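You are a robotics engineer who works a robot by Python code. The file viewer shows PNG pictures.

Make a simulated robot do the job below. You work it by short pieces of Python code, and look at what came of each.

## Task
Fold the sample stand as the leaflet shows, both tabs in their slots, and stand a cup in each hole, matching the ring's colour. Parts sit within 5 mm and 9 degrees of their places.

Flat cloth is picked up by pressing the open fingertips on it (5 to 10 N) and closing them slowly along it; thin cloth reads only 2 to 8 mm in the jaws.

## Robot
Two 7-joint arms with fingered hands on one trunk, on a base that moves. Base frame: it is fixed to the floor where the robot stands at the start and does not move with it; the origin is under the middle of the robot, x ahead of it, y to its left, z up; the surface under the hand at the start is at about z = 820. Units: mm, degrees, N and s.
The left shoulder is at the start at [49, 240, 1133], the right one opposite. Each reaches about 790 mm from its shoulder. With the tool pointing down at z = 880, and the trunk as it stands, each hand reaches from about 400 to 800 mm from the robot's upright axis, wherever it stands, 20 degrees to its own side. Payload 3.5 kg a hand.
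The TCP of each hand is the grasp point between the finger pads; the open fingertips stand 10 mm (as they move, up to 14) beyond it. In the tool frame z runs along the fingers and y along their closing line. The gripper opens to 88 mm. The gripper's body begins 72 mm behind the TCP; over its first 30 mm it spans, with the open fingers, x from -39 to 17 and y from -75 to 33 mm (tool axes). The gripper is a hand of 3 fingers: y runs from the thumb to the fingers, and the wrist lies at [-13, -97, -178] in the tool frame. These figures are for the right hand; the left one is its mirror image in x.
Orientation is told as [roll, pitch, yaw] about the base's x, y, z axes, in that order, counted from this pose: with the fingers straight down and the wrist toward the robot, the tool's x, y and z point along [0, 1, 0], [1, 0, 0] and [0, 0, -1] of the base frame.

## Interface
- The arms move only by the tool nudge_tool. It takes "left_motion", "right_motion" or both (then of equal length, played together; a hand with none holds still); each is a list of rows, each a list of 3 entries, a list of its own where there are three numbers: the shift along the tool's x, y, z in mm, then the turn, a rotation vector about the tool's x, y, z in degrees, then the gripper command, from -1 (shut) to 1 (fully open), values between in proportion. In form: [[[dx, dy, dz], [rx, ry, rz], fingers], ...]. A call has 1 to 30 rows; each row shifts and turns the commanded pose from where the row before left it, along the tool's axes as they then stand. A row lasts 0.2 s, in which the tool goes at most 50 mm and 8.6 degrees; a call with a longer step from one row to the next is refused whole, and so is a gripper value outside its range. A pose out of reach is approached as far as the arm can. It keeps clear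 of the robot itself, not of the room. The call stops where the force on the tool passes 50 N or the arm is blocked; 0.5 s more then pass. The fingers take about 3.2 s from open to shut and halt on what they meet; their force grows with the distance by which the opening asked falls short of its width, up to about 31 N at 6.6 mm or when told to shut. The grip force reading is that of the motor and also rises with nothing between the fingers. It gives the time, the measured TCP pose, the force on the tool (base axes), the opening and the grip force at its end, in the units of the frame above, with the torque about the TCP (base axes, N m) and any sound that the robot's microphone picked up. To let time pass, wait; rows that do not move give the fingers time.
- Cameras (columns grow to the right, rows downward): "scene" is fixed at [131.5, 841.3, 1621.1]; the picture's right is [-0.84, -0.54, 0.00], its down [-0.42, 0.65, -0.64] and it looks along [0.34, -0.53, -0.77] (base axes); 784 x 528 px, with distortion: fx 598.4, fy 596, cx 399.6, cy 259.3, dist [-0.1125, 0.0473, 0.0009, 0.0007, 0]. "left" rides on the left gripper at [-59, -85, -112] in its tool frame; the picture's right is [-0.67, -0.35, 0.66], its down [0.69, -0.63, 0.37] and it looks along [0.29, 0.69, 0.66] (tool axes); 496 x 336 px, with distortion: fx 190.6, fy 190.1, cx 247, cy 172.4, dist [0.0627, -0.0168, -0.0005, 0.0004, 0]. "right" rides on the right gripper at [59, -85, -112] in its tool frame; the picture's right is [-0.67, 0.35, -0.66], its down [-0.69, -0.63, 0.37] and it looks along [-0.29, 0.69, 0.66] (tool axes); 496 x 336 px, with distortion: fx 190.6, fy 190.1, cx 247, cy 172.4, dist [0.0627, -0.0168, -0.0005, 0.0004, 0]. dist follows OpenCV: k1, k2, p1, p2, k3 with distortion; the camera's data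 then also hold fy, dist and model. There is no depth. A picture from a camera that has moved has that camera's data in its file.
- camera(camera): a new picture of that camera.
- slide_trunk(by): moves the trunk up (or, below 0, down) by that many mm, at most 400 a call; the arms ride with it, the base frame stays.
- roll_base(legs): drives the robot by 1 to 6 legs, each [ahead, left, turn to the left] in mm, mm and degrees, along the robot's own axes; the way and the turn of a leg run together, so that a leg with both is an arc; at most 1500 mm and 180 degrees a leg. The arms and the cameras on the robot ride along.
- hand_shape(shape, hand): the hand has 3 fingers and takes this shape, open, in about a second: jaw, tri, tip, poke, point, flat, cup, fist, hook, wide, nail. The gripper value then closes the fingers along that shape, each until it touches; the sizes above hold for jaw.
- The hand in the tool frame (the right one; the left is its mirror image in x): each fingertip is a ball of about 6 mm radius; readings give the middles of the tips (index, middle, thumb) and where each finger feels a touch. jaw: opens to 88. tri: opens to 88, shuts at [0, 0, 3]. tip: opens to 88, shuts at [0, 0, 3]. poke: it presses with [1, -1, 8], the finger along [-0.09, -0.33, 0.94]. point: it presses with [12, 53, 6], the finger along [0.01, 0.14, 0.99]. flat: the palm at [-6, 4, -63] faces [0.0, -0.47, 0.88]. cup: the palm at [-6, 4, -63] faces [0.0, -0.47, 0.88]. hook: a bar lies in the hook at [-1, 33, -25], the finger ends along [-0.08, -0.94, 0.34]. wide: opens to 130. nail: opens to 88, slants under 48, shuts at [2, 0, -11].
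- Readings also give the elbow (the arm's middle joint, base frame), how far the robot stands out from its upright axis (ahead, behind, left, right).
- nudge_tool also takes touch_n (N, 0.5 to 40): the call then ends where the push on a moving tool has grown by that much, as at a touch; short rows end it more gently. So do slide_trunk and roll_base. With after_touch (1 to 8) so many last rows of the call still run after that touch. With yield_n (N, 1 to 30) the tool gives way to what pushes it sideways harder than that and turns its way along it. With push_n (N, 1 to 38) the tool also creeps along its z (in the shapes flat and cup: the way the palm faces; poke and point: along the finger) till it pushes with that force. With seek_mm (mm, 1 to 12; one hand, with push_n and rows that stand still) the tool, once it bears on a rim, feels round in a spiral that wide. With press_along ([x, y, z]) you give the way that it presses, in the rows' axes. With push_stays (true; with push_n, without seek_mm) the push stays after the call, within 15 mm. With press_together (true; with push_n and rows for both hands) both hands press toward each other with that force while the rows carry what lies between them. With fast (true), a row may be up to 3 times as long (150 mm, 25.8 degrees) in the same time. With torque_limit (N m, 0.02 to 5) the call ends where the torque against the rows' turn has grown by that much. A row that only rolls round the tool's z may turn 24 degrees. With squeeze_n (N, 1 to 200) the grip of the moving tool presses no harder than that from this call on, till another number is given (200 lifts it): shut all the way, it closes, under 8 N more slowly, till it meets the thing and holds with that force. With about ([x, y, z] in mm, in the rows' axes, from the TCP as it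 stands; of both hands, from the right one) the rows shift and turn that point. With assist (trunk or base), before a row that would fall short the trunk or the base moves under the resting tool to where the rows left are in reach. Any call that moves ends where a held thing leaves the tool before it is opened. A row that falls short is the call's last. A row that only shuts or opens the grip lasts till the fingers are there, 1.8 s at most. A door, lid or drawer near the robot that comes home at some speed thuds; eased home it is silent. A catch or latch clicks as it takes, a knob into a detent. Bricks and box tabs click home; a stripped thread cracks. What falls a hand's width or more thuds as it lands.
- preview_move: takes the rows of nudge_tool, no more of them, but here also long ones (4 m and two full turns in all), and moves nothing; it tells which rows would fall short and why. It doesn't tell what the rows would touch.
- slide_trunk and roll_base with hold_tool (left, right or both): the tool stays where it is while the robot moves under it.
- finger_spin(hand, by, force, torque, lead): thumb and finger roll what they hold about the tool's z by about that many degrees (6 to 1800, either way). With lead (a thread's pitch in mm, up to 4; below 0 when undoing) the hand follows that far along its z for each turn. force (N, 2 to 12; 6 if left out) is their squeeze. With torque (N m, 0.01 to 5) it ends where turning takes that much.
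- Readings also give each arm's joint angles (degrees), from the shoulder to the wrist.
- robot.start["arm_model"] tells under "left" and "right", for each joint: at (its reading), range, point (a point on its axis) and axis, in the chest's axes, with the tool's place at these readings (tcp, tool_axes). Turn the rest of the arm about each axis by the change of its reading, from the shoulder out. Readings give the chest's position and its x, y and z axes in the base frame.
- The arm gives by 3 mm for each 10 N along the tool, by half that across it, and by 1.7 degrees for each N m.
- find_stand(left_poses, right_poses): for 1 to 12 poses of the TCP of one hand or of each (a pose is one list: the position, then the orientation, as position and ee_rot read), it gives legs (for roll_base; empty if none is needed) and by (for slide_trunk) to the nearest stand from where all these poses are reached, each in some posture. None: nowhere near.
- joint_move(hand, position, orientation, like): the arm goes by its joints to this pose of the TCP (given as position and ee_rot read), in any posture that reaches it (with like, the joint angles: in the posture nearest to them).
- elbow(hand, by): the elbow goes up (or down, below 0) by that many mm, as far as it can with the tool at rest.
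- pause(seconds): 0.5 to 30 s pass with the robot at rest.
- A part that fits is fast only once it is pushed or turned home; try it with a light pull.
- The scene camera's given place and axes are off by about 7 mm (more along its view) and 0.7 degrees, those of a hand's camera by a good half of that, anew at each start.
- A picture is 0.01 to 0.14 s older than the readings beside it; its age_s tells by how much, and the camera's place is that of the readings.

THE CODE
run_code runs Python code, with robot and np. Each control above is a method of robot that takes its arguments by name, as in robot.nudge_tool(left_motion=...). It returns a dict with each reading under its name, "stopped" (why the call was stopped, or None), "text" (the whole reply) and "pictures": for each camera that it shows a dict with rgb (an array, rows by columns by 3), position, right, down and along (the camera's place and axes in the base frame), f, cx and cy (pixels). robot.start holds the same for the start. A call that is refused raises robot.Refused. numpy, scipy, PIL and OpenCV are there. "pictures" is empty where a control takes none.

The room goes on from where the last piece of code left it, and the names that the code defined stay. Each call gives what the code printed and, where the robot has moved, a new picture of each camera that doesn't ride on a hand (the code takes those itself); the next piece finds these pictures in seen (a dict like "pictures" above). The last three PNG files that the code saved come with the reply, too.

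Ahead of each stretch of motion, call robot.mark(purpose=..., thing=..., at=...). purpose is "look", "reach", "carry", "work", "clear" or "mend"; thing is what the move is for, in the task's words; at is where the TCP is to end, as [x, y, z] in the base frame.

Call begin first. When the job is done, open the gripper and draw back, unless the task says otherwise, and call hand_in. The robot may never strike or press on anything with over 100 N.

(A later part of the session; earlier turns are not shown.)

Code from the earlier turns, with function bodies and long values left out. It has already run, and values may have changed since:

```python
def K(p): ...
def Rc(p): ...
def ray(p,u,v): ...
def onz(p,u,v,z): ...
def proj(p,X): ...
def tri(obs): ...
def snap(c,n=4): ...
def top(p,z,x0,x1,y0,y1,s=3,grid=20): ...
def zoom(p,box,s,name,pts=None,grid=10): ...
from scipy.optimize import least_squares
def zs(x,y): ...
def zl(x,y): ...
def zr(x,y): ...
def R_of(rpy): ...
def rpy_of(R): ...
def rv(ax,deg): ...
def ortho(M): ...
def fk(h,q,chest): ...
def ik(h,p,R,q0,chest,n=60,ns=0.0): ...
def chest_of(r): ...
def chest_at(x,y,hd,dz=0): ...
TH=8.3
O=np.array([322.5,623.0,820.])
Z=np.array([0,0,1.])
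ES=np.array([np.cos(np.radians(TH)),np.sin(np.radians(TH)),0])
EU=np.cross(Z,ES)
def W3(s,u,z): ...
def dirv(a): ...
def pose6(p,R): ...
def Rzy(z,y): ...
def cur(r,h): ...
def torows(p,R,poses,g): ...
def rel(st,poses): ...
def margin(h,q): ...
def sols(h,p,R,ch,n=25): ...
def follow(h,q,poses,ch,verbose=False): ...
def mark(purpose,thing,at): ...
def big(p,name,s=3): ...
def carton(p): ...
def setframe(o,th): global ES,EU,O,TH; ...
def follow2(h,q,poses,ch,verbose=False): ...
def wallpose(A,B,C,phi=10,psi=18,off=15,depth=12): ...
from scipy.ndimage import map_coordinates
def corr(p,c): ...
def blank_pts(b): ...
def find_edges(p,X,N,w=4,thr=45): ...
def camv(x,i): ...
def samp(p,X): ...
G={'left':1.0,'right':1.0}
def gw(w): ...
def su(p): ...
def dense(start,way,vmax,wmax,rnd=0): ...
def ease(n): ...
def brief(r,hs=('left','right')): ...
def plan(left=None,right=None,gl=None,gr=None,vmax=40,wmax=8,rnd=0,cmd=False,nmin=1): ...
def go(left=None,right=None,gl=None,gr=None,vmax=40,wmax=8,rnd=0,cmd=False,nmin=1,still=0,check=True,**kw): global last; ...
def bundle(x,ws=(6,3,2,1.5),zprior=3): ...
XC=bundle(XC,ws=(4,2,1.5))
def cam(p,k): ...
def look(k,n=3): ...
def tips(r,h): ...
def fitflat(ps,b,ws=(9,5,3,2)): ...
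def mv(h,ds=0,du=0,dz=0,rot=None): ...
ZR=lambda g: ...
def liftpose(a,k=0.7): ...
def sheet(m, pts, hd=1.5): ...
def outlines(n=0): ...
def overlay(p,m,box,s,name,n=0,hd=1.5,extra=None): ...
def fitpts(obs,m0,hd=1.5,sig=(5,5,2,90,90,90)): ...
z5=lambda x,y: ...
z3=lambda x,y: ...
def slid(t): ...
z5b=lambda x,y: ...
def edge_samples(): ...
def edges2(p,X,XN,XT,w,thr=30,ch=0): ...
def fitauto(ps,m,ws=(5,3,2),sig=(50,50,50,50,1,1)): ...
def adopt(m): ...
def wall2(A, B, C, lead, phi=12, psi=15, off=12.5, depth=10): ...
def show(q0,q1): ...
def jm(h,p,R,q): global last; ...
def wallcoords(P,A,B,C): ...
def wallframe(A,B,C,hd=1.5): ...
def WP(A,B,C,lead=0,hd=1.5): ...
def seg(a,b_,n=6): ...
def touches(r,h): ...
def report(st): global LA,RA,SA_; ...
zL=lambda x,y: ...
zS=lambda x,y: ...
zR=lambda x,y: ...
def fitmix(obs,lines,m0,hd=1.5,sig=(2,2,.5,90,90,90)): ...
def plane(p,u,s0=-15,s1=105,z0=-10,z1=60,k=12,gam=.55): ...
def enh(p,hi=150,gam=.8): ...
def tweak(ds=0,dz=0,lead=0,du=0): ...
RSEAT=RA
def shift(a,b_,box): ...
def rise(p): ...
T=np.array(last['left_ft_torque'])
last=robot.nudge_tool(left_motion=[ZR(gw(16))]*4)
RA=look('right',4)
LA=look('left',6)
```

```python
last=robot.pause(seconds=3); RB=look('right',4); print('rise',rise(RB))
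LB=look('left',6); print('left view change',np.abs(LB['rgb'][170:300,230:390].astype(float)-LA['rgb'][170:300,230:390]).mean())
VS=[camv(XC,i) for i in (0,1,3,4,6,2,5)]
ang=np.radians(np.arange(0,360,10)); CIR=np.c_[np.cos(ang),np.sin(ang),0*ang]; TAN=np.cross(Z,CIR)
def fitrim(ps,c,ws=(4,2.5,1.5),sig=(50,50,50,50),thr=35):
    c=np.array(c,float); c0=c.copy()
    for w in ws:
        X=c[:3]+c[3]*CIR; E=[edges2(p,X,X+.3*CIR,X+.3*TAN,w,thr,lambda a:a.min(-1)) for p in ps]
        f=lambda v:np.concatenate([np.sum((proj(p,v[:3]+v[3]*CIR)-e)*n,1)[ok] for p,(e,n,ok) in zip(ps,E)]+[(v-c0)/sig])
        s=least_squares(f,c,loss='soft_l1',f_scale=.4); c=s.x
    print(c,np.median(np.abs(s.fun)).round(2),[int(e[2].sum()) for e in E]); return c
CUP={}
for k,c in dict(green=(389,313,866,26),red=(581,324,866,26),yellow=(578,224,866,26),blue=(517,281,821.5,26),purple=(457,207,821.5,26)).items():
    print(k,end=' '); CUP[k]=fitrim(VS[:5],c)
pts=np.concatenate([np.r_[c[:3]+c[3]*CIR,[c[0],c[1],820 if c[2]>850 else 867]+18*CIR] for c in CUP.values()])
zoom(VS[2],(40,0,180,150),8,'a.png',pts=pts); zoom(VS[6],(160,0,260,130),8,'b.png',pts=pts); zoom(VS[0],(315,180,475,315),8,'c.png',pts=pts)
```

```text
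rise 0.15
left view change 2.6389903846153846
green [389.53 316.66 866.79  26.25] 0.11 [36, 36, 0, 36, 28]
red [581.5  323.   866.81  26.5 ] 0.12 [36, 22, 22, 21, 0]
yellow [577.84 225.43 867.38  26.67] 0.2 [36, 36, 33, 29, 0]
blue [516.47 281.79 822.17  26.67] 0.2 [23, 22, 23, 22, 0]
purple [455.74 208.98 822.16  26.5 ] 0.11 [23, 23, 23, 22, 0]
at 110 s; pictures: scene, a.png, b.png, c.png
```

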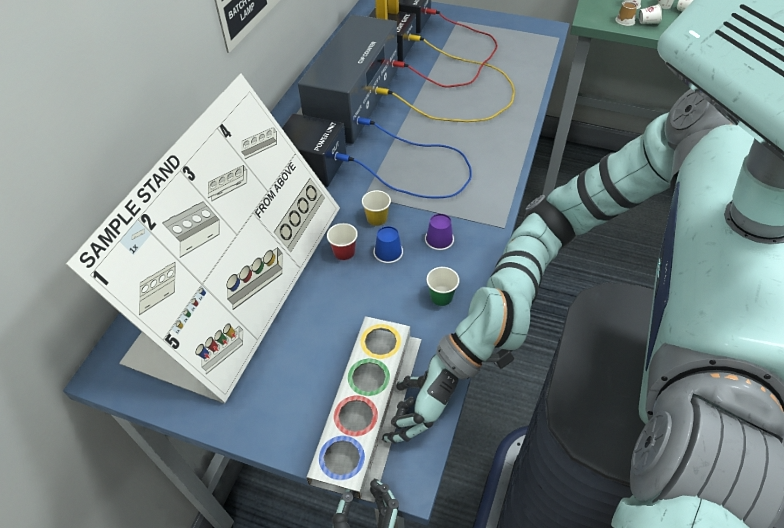

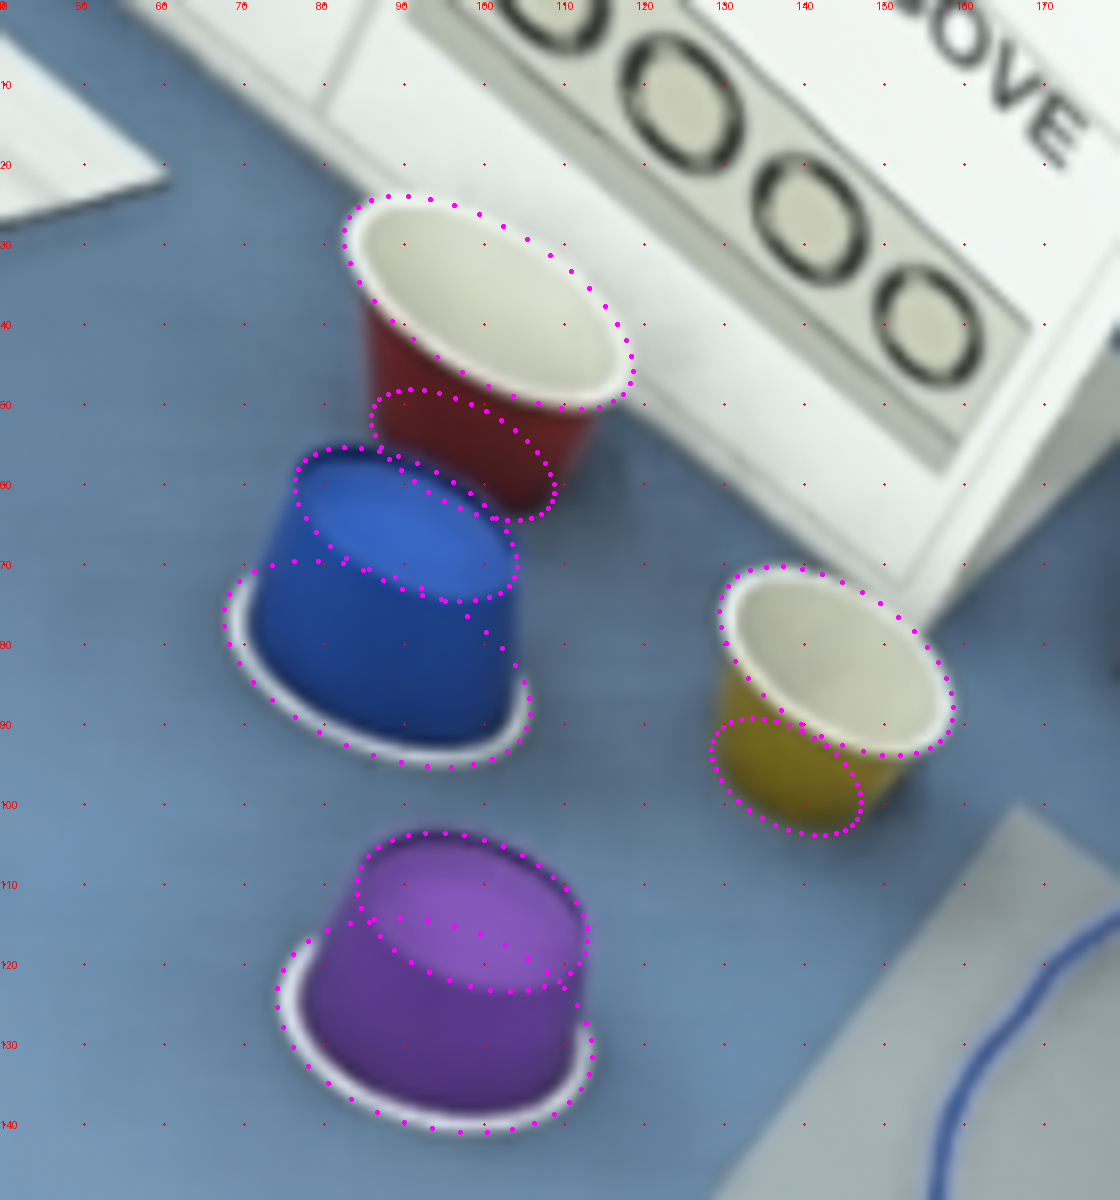

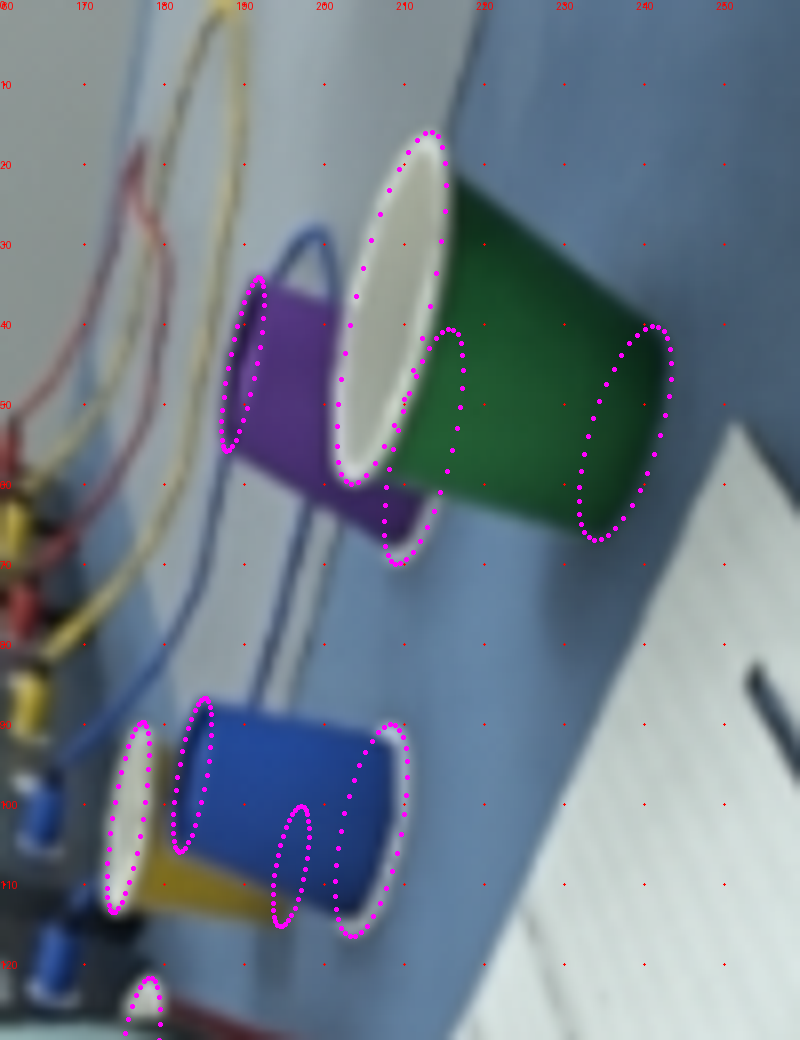

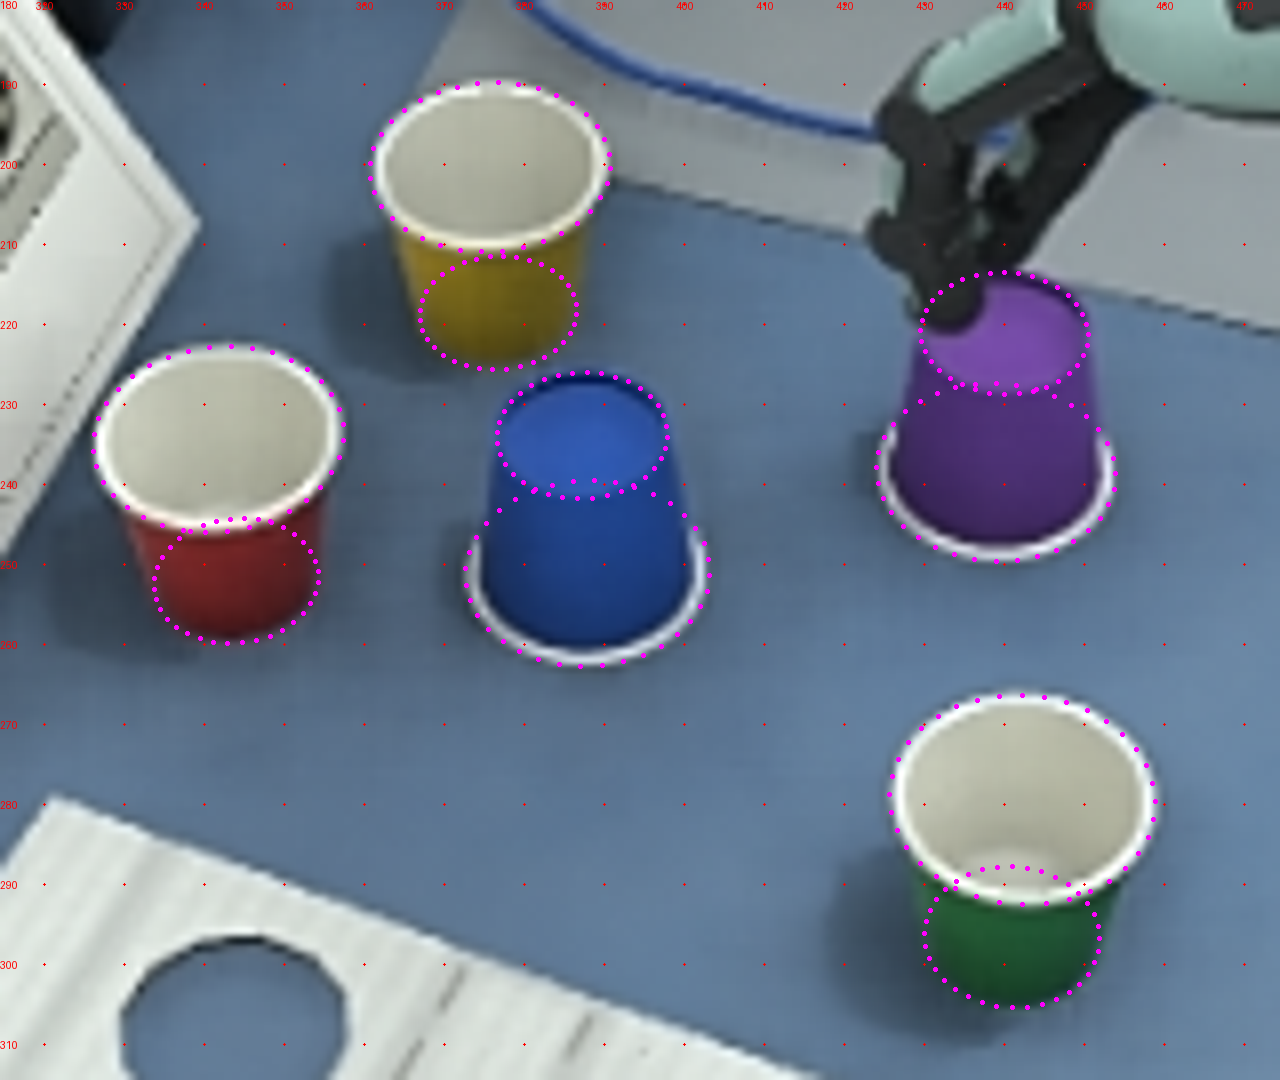

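```python
FOLD=(O.copy(),TH); ch=chest_of(last)
SL=-28*EU+14*ES
setframe(FOLD[0]+SL,TH)
HOLE={k:W3(54.5,-37-62*i,0) for i,k in enumerate(['blue','red','green','yellow'])}
RD=Rzy(-Z,ES); RRh=Rzy(EU,ES); RLh=Rzy(-EU,ES)
def cupp(k,z): return np.array([CUP[k][0],CUP[k][1],820+z])
HO=W3(90,-70,130)
pl,Rl=cur(last,'left')
LPp=[(pl+35*EU,Rl),(W3(50,50,90),Rzy(-EU,Z)),(HO+45*EU,RLh),(HO,RLh),(HOLE['blue']+105*Z,RD),(HOLE['blue']+46*Z,RD)]
print(follow2('left',np.array(last['left_joint angles']),LPp,ch,True))
print(robot.preview_move(left_motion=torows(pl,Rl,LPp,0))['text'])
RPp=[(cupp('blue',100),RD),(cupp('blue',39),RD),(cupp('blue',110),RD),(HO-35*EU,RRh)]
for k in ['red','green','yellow']: RPp+=[(cupp(k,100),RD),(cupp(k,42),RD),(HOLE[k]+105*Z,RD),(HOLE[k]+46*Z,RD)]
print(follow('right',np.array(last['right_joint angles']),RPp,ch,True))
print(robot.preview_move(right_motion=torows(*cur(last,'right'),RPp,0))['text'])
setframe(*FOLD)
```

```text
[ 21.  68. -34.  80. -69. 113. -61.] 0 0 [  31.  834. 1013.] 25
    [ 34.  60. -56.  61. -24. 131.   7.] 0 0 [ 89. 812. 988.] 62
    [ 45.  86. -74. 110.  50.  43.  89.] 0 0 [  56.  856. 1114.] 10
    [ 44.  81. -69. 113.  60.  35.  81.] 0 0 [  69.  852. 1090.] 18
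    [ 159.   35. -145.  142.  162.   44.  -14.] 230 41 [ 182.  578. 1418.] 312
    [ 138.   43. -145.  140.  162.   55.  -32.] 169 33 [ 241.  651. 1345.] 257
(-270, 10, 147)
every row is in reach
left fingertips at the last pose, as now bent (base frame): [[398.0, 610.0, 860.0], [393.0, 623.0, 860.0], [370.0, 607.0, 861.0]]
    [  39.   12.  -11.  119.   62. -139.   75.] 0 0 [294.  95. 890.]
    [  35.   22.  -21.  115.   53. -118.   72.] 0 0 [284.  42. 887.]
    [  44.   25.  -20.  119.   72. -135.   87.] 0 0 [328.  45. 923.]
    [ 32.   5. -34.  96.  55. -27.  69.] 0 0 [244. 126. 862.]
    [  65.   41.  -47.  100.   71. -101.   87.] 0 0 [ 394.   20. 1033.]
    [ 61.  39. -50.  98.  62. -93.  84.] 0 0 [ 382.   19. 1007.]
    [  87.    6.  -68.   89.   79. -120.  129.] 0 0 [ 382.  234. 1074.]
    [  83.    5.  -74.   86.   71. -111.  127.] 0 0 [ 375.  231. 1049.]
    [  85.   50.  -79.  139.   82. -114.  140.] 0 0 [ 413.   13. 1128.]
    [  74.   47.  -81.  136.   69. -113.  137.] 0 0 [ 403.    9. 1071.]
    [  93.   20.  -77.  102.   84. -111.  132.] 0 0 [ 413.  177. 1120.]
    [  87.   18.  -80.   99.   74. -107.  131.] 0 0 [ 406.  177. 1079.]
    [ 70.  66. -62. 111.  75. -80.  84.] 0 0 [ 370.  -76. 1112.]
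    [ 63.  62. -62. 108.  65. -75.  83.] 0 0 [ 365.  -72. 1074.]
    [  86.   30.  -72.  112.   82. -114.  129.] 0 0 [ 421.  115. 1098.]
    [  79.   28.  -76.  109.   71. -109.  127.] 0 0 [ 412.  113. 1058.]
(np.float64(4.594271621176319), np.float64(27.23427432338637), array([  79.08,   27.91,  -75.89,  109.36,   71.1 , -109.15,  126.92]))
every row is in reach
right fingertips at the last pose, as now bent (base frame): [[476.0, 445.0, 858.0], [437.0, 425.0, 900.0], [400.0, 418.0, 859.0]]
at 110 s; pictures: scene
```

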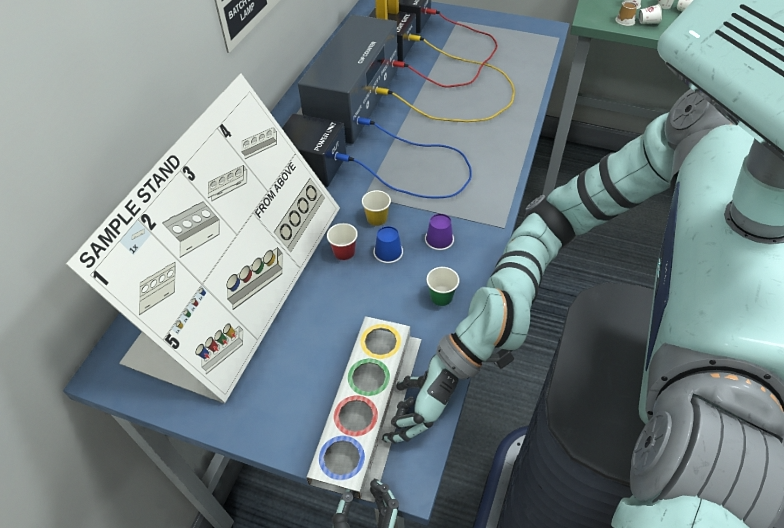

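```python
setframe(FOLD[0]+SL,TH)
RLh=Rzy(-EU,-ES); RLd=Rzy(-Z,-ES)
for HO in (W3(55,-110,130),W3(40,-140,140)):
    LPp=[(pl+35*EU,Rl),(W3(30,45,100),RLh),(HO+45*EU,RLh),(HO,RLh),(HOLE['blue']+105*Z,RLd),(HOLE['blue']+46*Z,RLd)]
    print(follow2('left',np.array(last['left_joint angles']),LPp,ch,True))
    print(robot.preview_move(left_motion=torows(pl,Rl,LPp,0))['text'])
    RB_=Rzy(-Z,rv(Z,55)@ES)
    RPp=[(cupp('blue',100),RB_),(cupp('blue',39),RB_),(cupp('blue',110),RB_),(HO-35*EU,RRh)]
    print(follow('right',np.array(last['right_joint angles']),RPp,ch,True))
setframe(*FOLD)
```

```text
[ 21.  68. -34.  80. -69. 113. -61.] 0 0 [  31.  834. 1013.] 25
    [ 45.  67. -53.  67. -79. 149. -85.] 0 0 [ 113.  829. 1043.] 52
    [ 50.  59. -48.  75. -63. 123. -54.] 0 0 [ 151.  806. 1027.] 83
    [ 52.  55. -49.  78. -59. 114. -47.] 0 0 [ 167.  794. 1019.] 100
    [ 92.  59. -86.  89. -97. 122.  10.] 0 0 [ 237.  770. 1169.] 141
    [ 87.  55. -90.  86. -96. 114.  11.] 0 0 [ 244.  763. 1142.] 149
(15, 25, 149)
every row is in reach
left fingertips at the last pose, as now bent (base frame): [[368.0, 611.0, 861.0], [374.0, 598.0, 860.0], [396.0, 615.0, 860.0]]
    [ 54.  53. -36. 107.  99. -82.  17.] 0 0 [ 359.  -55. 1027.]
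    [ 49.  50. -39. 104.  92. -75.  10.] 0 0 [345. -54. 998.]
    [ 57.  56. -39. 108. 101. -80.  17.] 0 0 [ 364.  -60. 1045.]
    [ 26.  11. -34. 107.  55. -30.  73.] 0 0 [223.  81. 851.]
(np.float64(24.145810330935532), np.float64(29.586696326594556), array([ 25.7 ,  11.11, -33.92, 107.13,  54.65, -29.59,  72.52]))
    [ 21.  68. -34.  80. -69. 113. -61.] 0 0 [  31.  834. 1013.] 25
    [ 45.  67. -53.  67. -79. 149. -85.] 0 0 [ 113.  829. 1043.] 52
    [ 49.  59. -47.  83. -58. 113. -46.] 0 0 [ 148.  807. 1024.] 82
    [ 51.  54. -48.  84. -56. 105. -40.] 0 0 [ 167.  792. 1015.] 101
    [ 92.  59. -87.  89. -96. 122.  10.] 0 0 [ 237.  769. 1172.] 142
    [ 88.  55. -90.  86. -95. 114.  11.] 0 0 [ 245.  763. 1144.] 149
(15, 25, 149)
every row is in reach
left fingertips at the last pose, as now bent (base frame): [[368.0, 611.0, 861.0], [374.0, 598.0, 860.0], [396.0, 615.0, 860.0]]
    [ 54.  53. -36. 107.  99. -82.  17.] 0 0 [ 359.  -55. 1027.]
    [ 49.  50. -39. 104.  92. -75.  10.] 0 0 [345. -54. 998.]
    [ 57.  56. -39. 108. 101. -80.  17.] 0 0 [ 364.  -60. 1045.]
    [ 23.  16. -32. 114.  57. -32.  75.] 0 0 [218.  51. 851.]
(np.float64(24.145810330935532), np.float64(31.683684533186963), array([ 23.08,  15.91, -32.26, 113.74,  56.68, -31.68,  74.84]))
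at 110 s; pictures: scene
```

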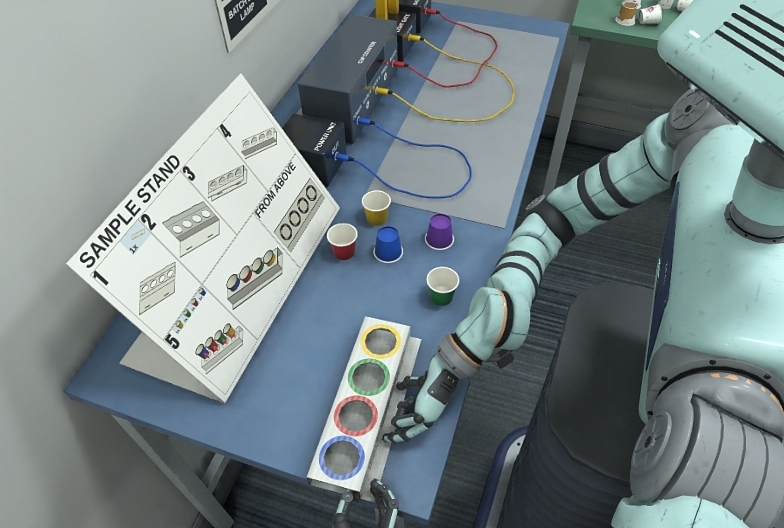

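```python
pl,Rl=cur(last,'left')
mark('clear','sample stand',pl+34*EU+1.5*Z)
go(left=[(pl+6*EU+1.5*Z,Rl),(pl+34*EU+1.5*Z,Rl)],vmax=9)
pr,Rr=cur(last,'right')
mark('work','sample stand',pr+SL)
go(right=[(pr+2.5*Z,Rr),(pr+2.5*Z+SL,Rr)],left=[(pl+30*EU+60*Z+10*ES,Rl)],vmax=9,nmin=10)
SB_=look('scene',6); RB=look('right',4); LB=look('left',4)
zoom(SB_,(270,270,490,520),5,'a.png'); big(LB,'b.png',2); zoom(enh(RB,190,1),(150,245,260,336),8,'c.png')
```

```text
left suz [16.6 25.6 18.7] rot [80.0, 7.1, -147.2] Fsuz [-0.8 -0.7 -0.2] T [-0.03, 0.01, 0.01] w 14.6 gf 0.0 q [ 20.  68. -31.  81. -70. 111. -59.] tips [[-4.6, 13.8, 3.4], [8.3, 12.5, 2.6], [0.7, -14.7, 2.5]]
right suz [   7.4 -129.7    9.5] rot [-43.5, -1.0, 107.1] Fsuz [ 0.4 -2.5 15.6] T [0.35, 0.03, -0.08] w 69.7 gf 0.0 q [ 43.  10. -64. 110.  27. -75.  -0.] tips [[-0.9, 40.5, 2.2], [-7.9, -2.7, -38.9], [-2.7, -39.6, 0.5]]
t 111.8 carton gap 25 stopped None
  > right_touch: [[2.2, 44.9, 8.0], -, [-0.5, -44.7, 8.2]]
  > left joints allow a turn about the tool's z of: [140.0, -240.0]
  > stops so far: 1
left suz [25.8 23.1 76.1] rot [80.3, 7.0, -147.2] Fsuz [-1.  -0.5 -1. ] T [0.02, 0.0, -0.01] w 14.6 gf 0.0 q [ 20.  73. -26.  88. -65. 110. -52.] tips [[-4.6, 13.8, 3.4], [8.3, 12.5, 2.6], [0.7, -14.7, 2.5]]
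right suz [  21.  -156.8   11.1] rot [-43.3, -0.6, 107.2] Fsuz [-1.   1.2  6. ] T [0.23, 0.08, 0.01] w 70.4 gf 0.1 q [ 44.  15. -62. 113.  31. -73.  -2.] tips [[-0.9, 40.5, 2.2], [-7.9, -2.7, -38.9], [-1.9, -37.9, 2.3]]
t 114.3 carton gap 12 stopped None
  > right_touch: [[3.4, 44.9, 8.3], -, [-2.4, -42.1, 9.8]]
  > left joints allow a turn about the tool's z of: [150.0, -230.0]
  > right joints allow a turn about the tool's z of: [60.0, -150.0]
  > stops so far: 1
at 114 s; pictures: scene, a.png, b.png, c.png
```

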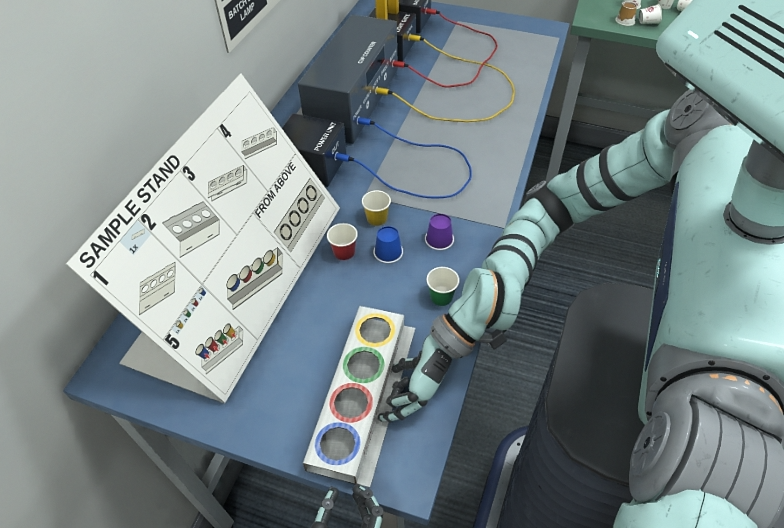

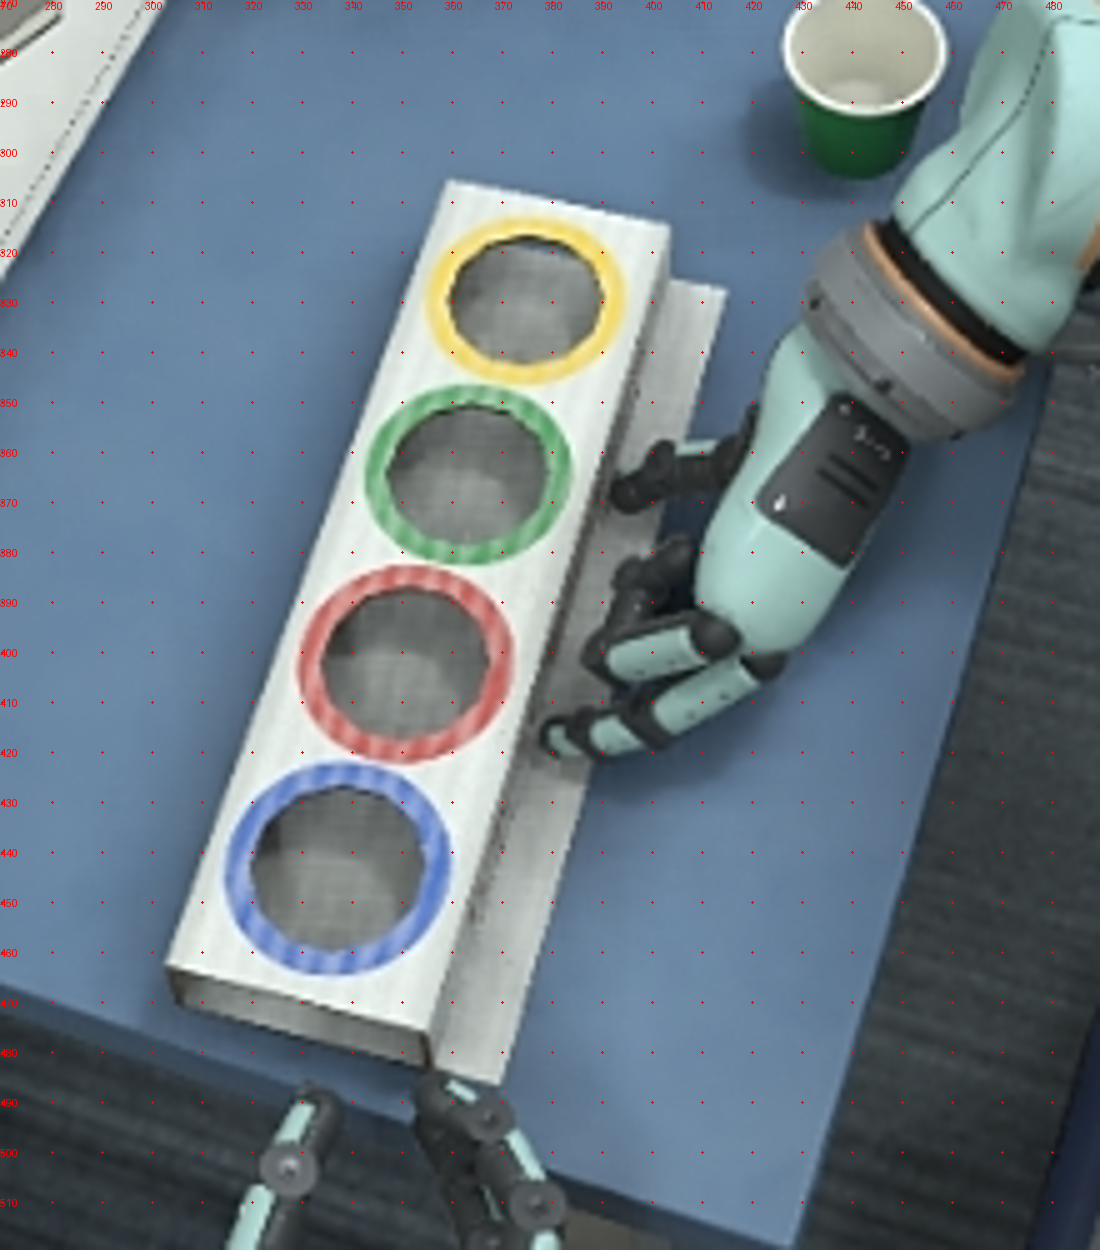

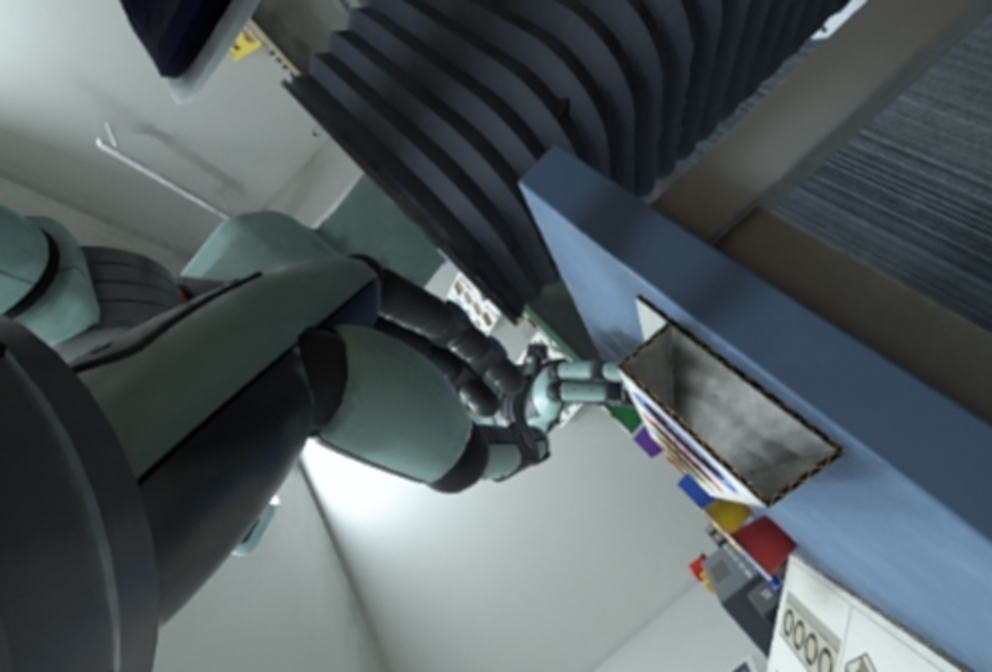

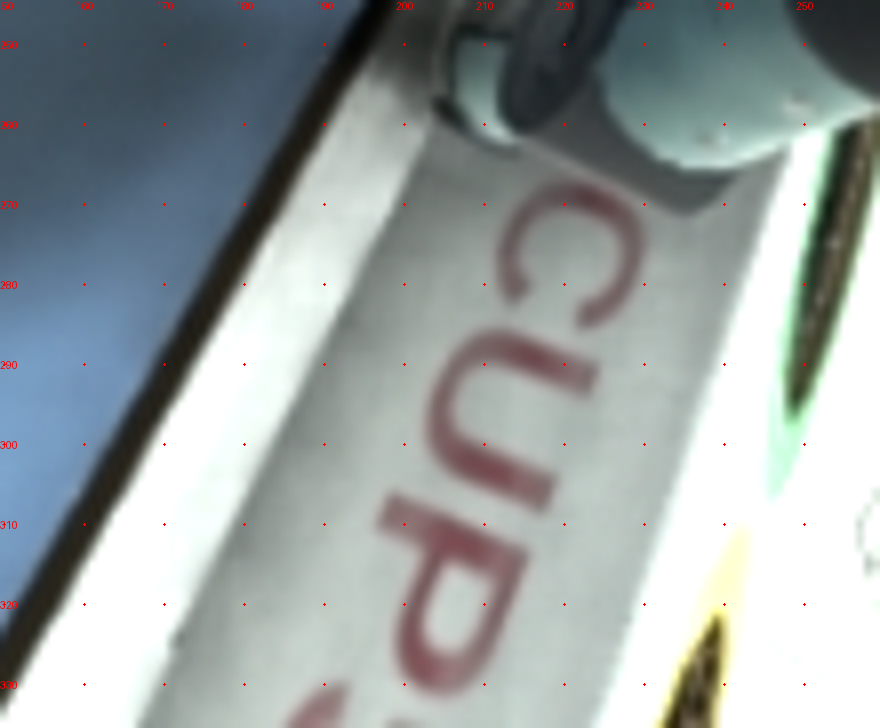

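```python
ZTOP=33.3
def fitstand(ps,m=(0,0,0),ws=(6,3,2),skip=()):
    Pp=[];N=[]
    for k in range(4):
        if k in skip: continue
        for a in np.radians(np.arange(7.5,360,15)): Pp.append((54.8+23.25*np.cos(a),-37-62*k+23.25*np.sin(a),ZTOP)); N.append((-np.cos(a),-np.sin(a),0))
    for t in np.linspace(.05,.95,14): Pp+=[(91.3,-260*t,ZTOP),(19+72*t,0,ZTOP),(19+72*t,-260,ZTOP),(0,-260*t,3.2)]; N+=[(1,0,0),(0,1,0),(0,-1,0),(-1,0,0)]
    Pp=np.array(Pp);N=np.array(N,float); m=np.array(m,float)
    T=lambda m,Q:W3(m[0],m[1],0)+Q@rv(Z,TH+m[2]).T
    for w in ws:
        E=[edges2(p,T(m,Pp),T(m,Pp+.3*N),T(m,Pp+.3*np.cross(Z,N)),w,25,lambda a:a.max(-1)) for p in ps]
        s=least_squares(lambda v:np.concatenate([np.sum((proj(p,T(v,Pp))-e)*n,1)[ok] for p,(e,n,ok) in zip(ps,E)]),m,loss='soft_l1',f_scale=.4); m=s.x
    print('stand',m,np.median(np.abs(s.fun)).round(2),[int(e[2].sum()) for e in E]); return m
m=fitstand([SB_],(11,-17,0)); adopt(np.r_[m,0,0,0]); print(O,TH)
RLh=Rzy(-EU,-ES); RRh=Rzy(EU,ES); HO=W3(50,-125,160)
RB_=Rzy(-Z,rv(Z,55)@ES)
pr,Rr=cur(last,'right')
mark('reach','blue cup',cupp('blue',39))
go(right=[(pr-14*ES+22*Z,Rr),(pr-10*ES+60*Z-30*EU,Rr@rv([0,1,0],0)),(cupp('blue',105),RB_)],left=[(HO+60*EU,RLh)],gl=gw(72),vmax=28,rnd=15)
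last=robot.hand_shape(shape='jaw',hand='right'); G['right']=1
RC=look('right'); big(RC,'a.png'); SC_=look('scene'); fitstand([SC_])
fitrim([RC],CUP['blue'],sig=(50,50,.01,.01))
```

```text
stand [ 10.   -16.67   0.99] 0.1 [147]
[311.17 639.84 820.  ] 18.182553743312223
left suz [ 49.1 -65.5 160.5] rot [90.2, -0.1, -161.8] Fsuz [ 0.3  0.4 -0.3] T [-0.02, 0.01, -0.01] w 71.4 gf 0.0 q [ 42.  59. -33.  82. -66. 123. -44.] tips [[-4.8, 42.3, 4.2], [9.7, 42.1, 3.1], [-0.4, -43.0, 1.8]]
right suz [  83.4 -406.6  101.7] rot [0.1, 0.4, 73.0] Fsuz [-0.1  0.3 -0.1] T [-0.01, 0.01, 0.02] w 71.1 gf 0.1 q [ 49.  46. -26. 108.  99. -94.  18.] tips [[-0.9, 40.5, 2.2], [-7.9, -2.7, -38.9], [-0.1, -42.2, 1.9]]
t 117.5 carton gap 70 stopped None
  > left joints allow a turn about the tool's z of: [180.0, -210.0]
  > right joints allow a turn about the tool's z of: [100.0, -90.0]
  > stops so far: 1
stand [-1.64 -3.54  0.09] 0.1 [131]
[517.94 282.17 822.17  26.67] 0.11 [21]
at 120 s; pictures: scene, a.png
```

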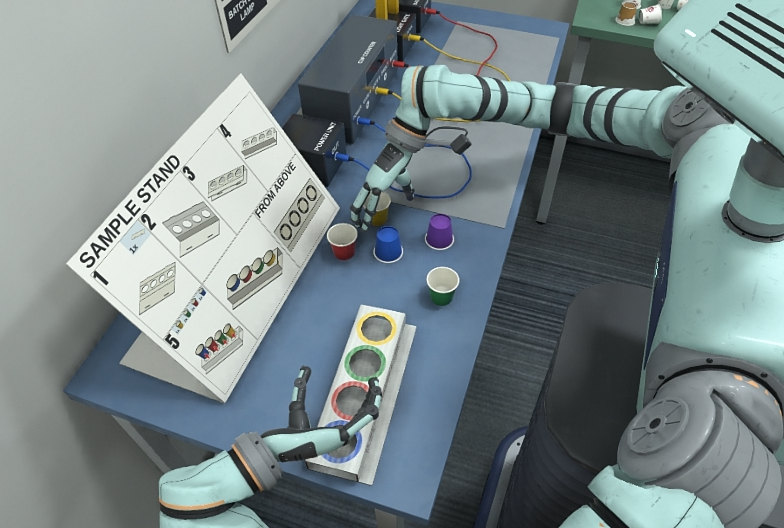

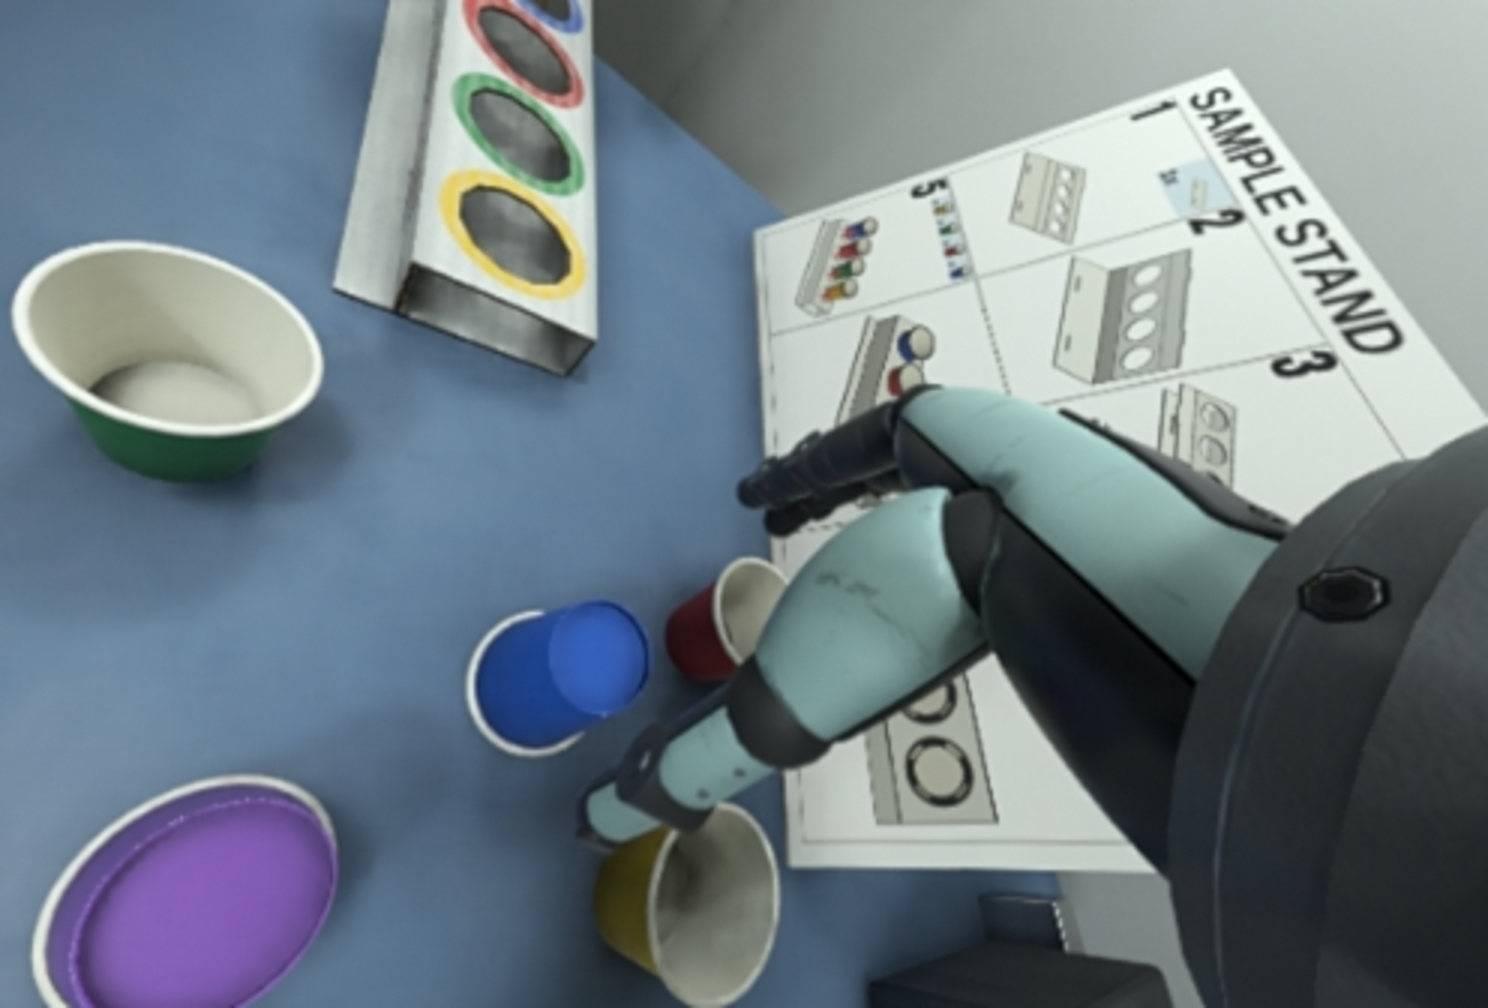

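```python
adopt(np.r_[fitstand([SC_,RC]),0,0,0])
GR=np.array([-.9,.5,3.]); GL=np.array([.9,.5,3.])
def grip(h,g,n=3,**kw):
    global last
    last=robot.nudge_tool(**{h+'_motion':[ZR(g)]*n},**kw); G[h]=g; brief(last,[h])
cb=cupp('blue',34)+[.6,0,0]
go(right=[(cb-RB_@GR,RB_)],gr=gw(52),vmax=13)
grip('right',-1,2,squeeze_n=4)
RC=look('right'); zoom(RC,(140,110,340,290),6,'a.png',pts=tips(last,'right'))
```

```text
stand [-1.56 -3.27  0.23] 0.33 [130, 104]
left suz [ 50.9 -62.4 160.5] rot [90.3, -0.1, -161.8] Fsuz [-0.5  0.3 -0.5] T [0.03, 0.0, 0.0] w 71.4 gf 0.1 q [ 43.  59. -34.  82. -66. 123. -45.] tips [[-4.8, 42.3, 4.2], [9.7, 42.1, 3.1], [-0.4, -43.0, 1.8]]
right suz [  83.  -400.9   38.3] rot [0.0, 0.4, 73.0] Fsuz [-0.2 -0.3 -0.4] T [-0.02, 0.0, 0.04] w 51.1 gf 0.0 q [ 42.  41. -26. 104.  91. -89.  10.] tips [[5.6, 30.9, 3.4], [-9.4, 32.1, 2.8], [0.0, -31.8, 2.0]]
t 123.7 carton gap 70 stopped None
  > right joints allow a turn about the tool's z of: [120.0, -240.0]
  > stops so far: 1
right suz [  83.1 -400.9   37.8] rot [0.0, 0.4, 73.0] Fsuz [-0.1  0.4  0.2] T [-0.02, 0.01, -0.04] w 0.2 gf 3.2 q [ 42.  41. -26. 104.  90. -89.  10.] tips [[5.7, 2.9, 4.1], [-9.2, 2.0, 2.9], [0.3, -5.5, 2.7]]
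t 126.4 carton gap 70 stopped None
  > left_mean force: [0.04, 0.06, 0.07]
  > right_mean force: [-0.2, -0.15, -0.11]
  > right joints allow a turn about the tool's z of: [120.0, -240.0]
  > stops so far: 1
at 127 s; pictures: scene, a.png
```

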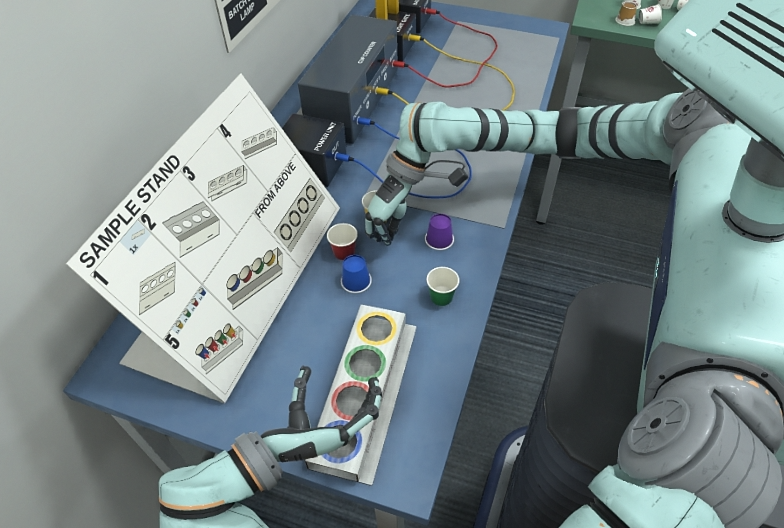

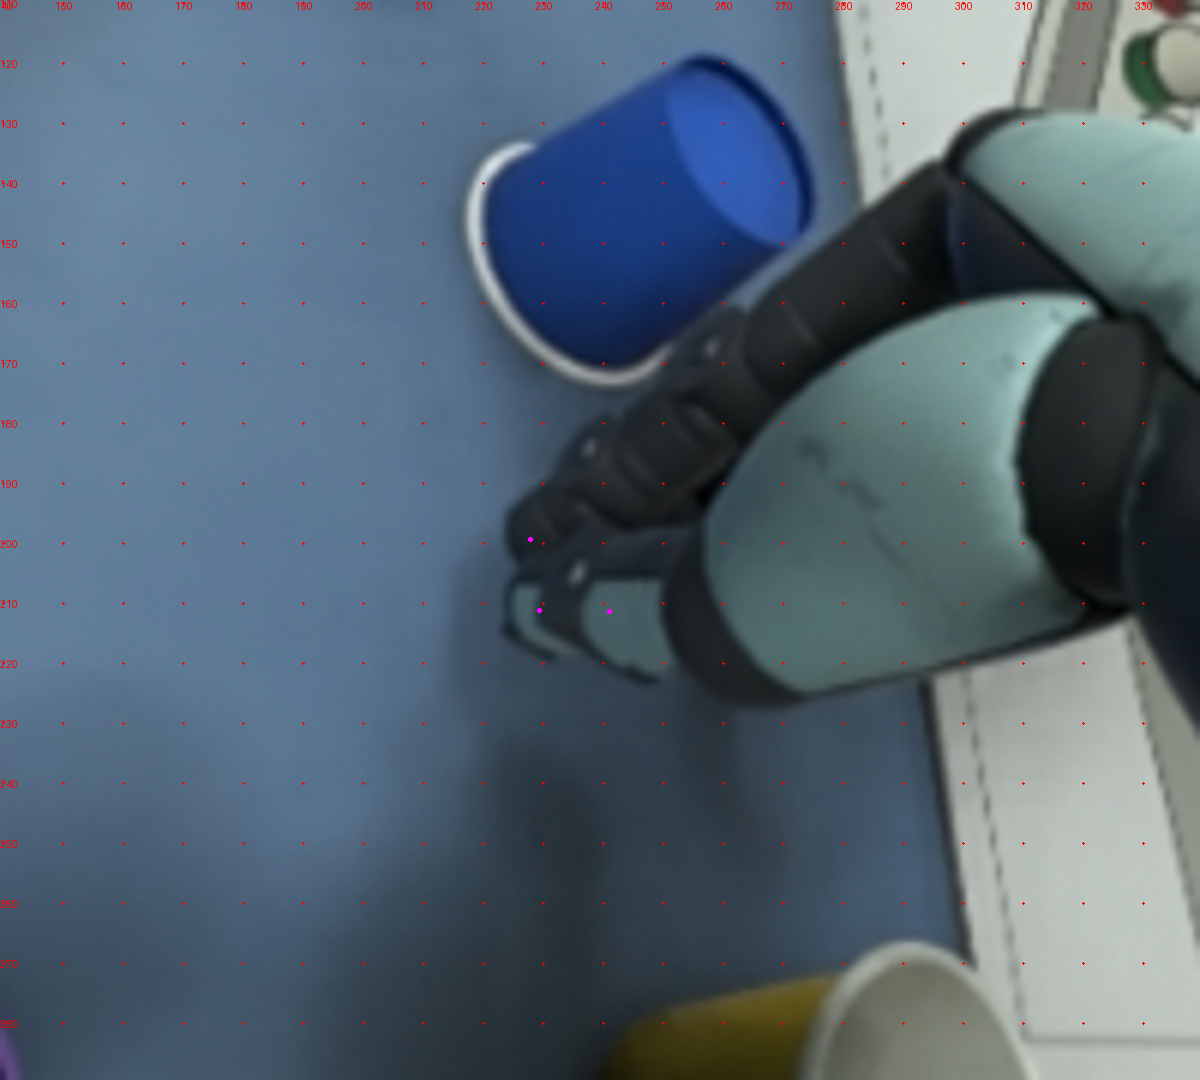

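```python
SC_=look('scene',6)
c=onz(SC_,356.5,281,822); print(c)
nb=fitrim([SC_],(c[0],c[1],822.1,26.6),ws=(5,3,2),sig=(50,50,.01,.01)); nb=fitrim([SC_,RC],nb,sig=(50,50,.01,.01))
print('in tool frame',cur(last,'right')[1].T@(nb[:3]-cur(last,'right')[0]))
for k in ('red','yellow','purple','green'): print(k,CUP[k][:2],end=' '); fitrim([SC_],CUP[k],sig=(50,50,.01,.01))
fitstand([SC_])
zoom(SC_,(305,160,475,320),7,'a.png'); big(RC,'b.png')
print(last['text'])
```

```text
[525.02 365.12 822.  ]
[527.66 363.98 822.1   26.6 ] 0.09 [22]
[527.94 365.24 822.1   26.6 ] 0.49 [23, 22]
in tool frame [13.08 83.18 35.12]
red [581.5 323. ] [581.86 322.9  866.81  26.5 ] 0.1 [36]
yellow [577.84 225.43] [577.46 225.18 867.38  26.67] 0.11 [15]
purple [455.74 208.98] [455.82 208.76 822.16  26.5 ] 0.01 [23]
green [389.53 316.66] [389.39 316.4  866.79  26.25] 0.1 [36]
stand [-0.02 -0.25 -0.15] 0.11 [132]
t: 126.4
left_position: [378.7, 593.1, 980.5]
left_ee_rot: [90.3, -0.1, -161.8]
left_force: [0.5, 0.5, 0.6]
left_mean force: [0.04, 0.06, 0.07]
left_ft_torque: [0.02, 0.0, 0.0]
left_width: 71.4
left_gripper_force: 0.0
left_shape: jaw
left_fingertips: [[-4.8, 42.3, 4.2], [9.7, 42.1, 3.1], [-0.4, -43.0, 1.8]]
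left_joint angles: [42.6, 59.0, -33.5, 82.3, -66.4, 123.0, -44.6]
left_elbow: [128.2, 814.1, 1014.9]
right_position: [516.2, 282.1, 857.8]
right_ee_rot: [0.0, 0.4, 73.0]
right_force: [-0.2, 0.4, 0.2]
right_mean force: [-0.2, -0.15, -0.11]
right_ft_torque: [-0.02, 0.01, -0.04]
right_width: 0.2
right_gripper_force: 3.2
right_shape: jaw
right_fingertips: [[5.7, 2.9, 4.1], [-9.2, 2.0, 2.9], [0.3, -5.5, 2.7]]
right_joint angles: [42.2, 40.9, -26.5, 104.3, 90.5, -89.4, 10.2]
right_elbow: [326.4, -28.1, 952.8]
right joints allow a turn about the tool's z of: [120.0, -240.0]
trunk travel left (down, up): [-213.0, 241.0]
robot x, y, heading: [-6.2, 310.6, 11.7]
stands out: [569.0, 243.0, 539.0, 476.0]
chest position: [17.6, 314.5, 1136.0]
chest axes: [[0.9663, 0.2045, -0.1563], [-0.2071, 0.9783, -0.0005], [0.1528, 0.0329, 0.9877]]
stops so far: 1
at 130 s; pictures: a.png, b.png
```

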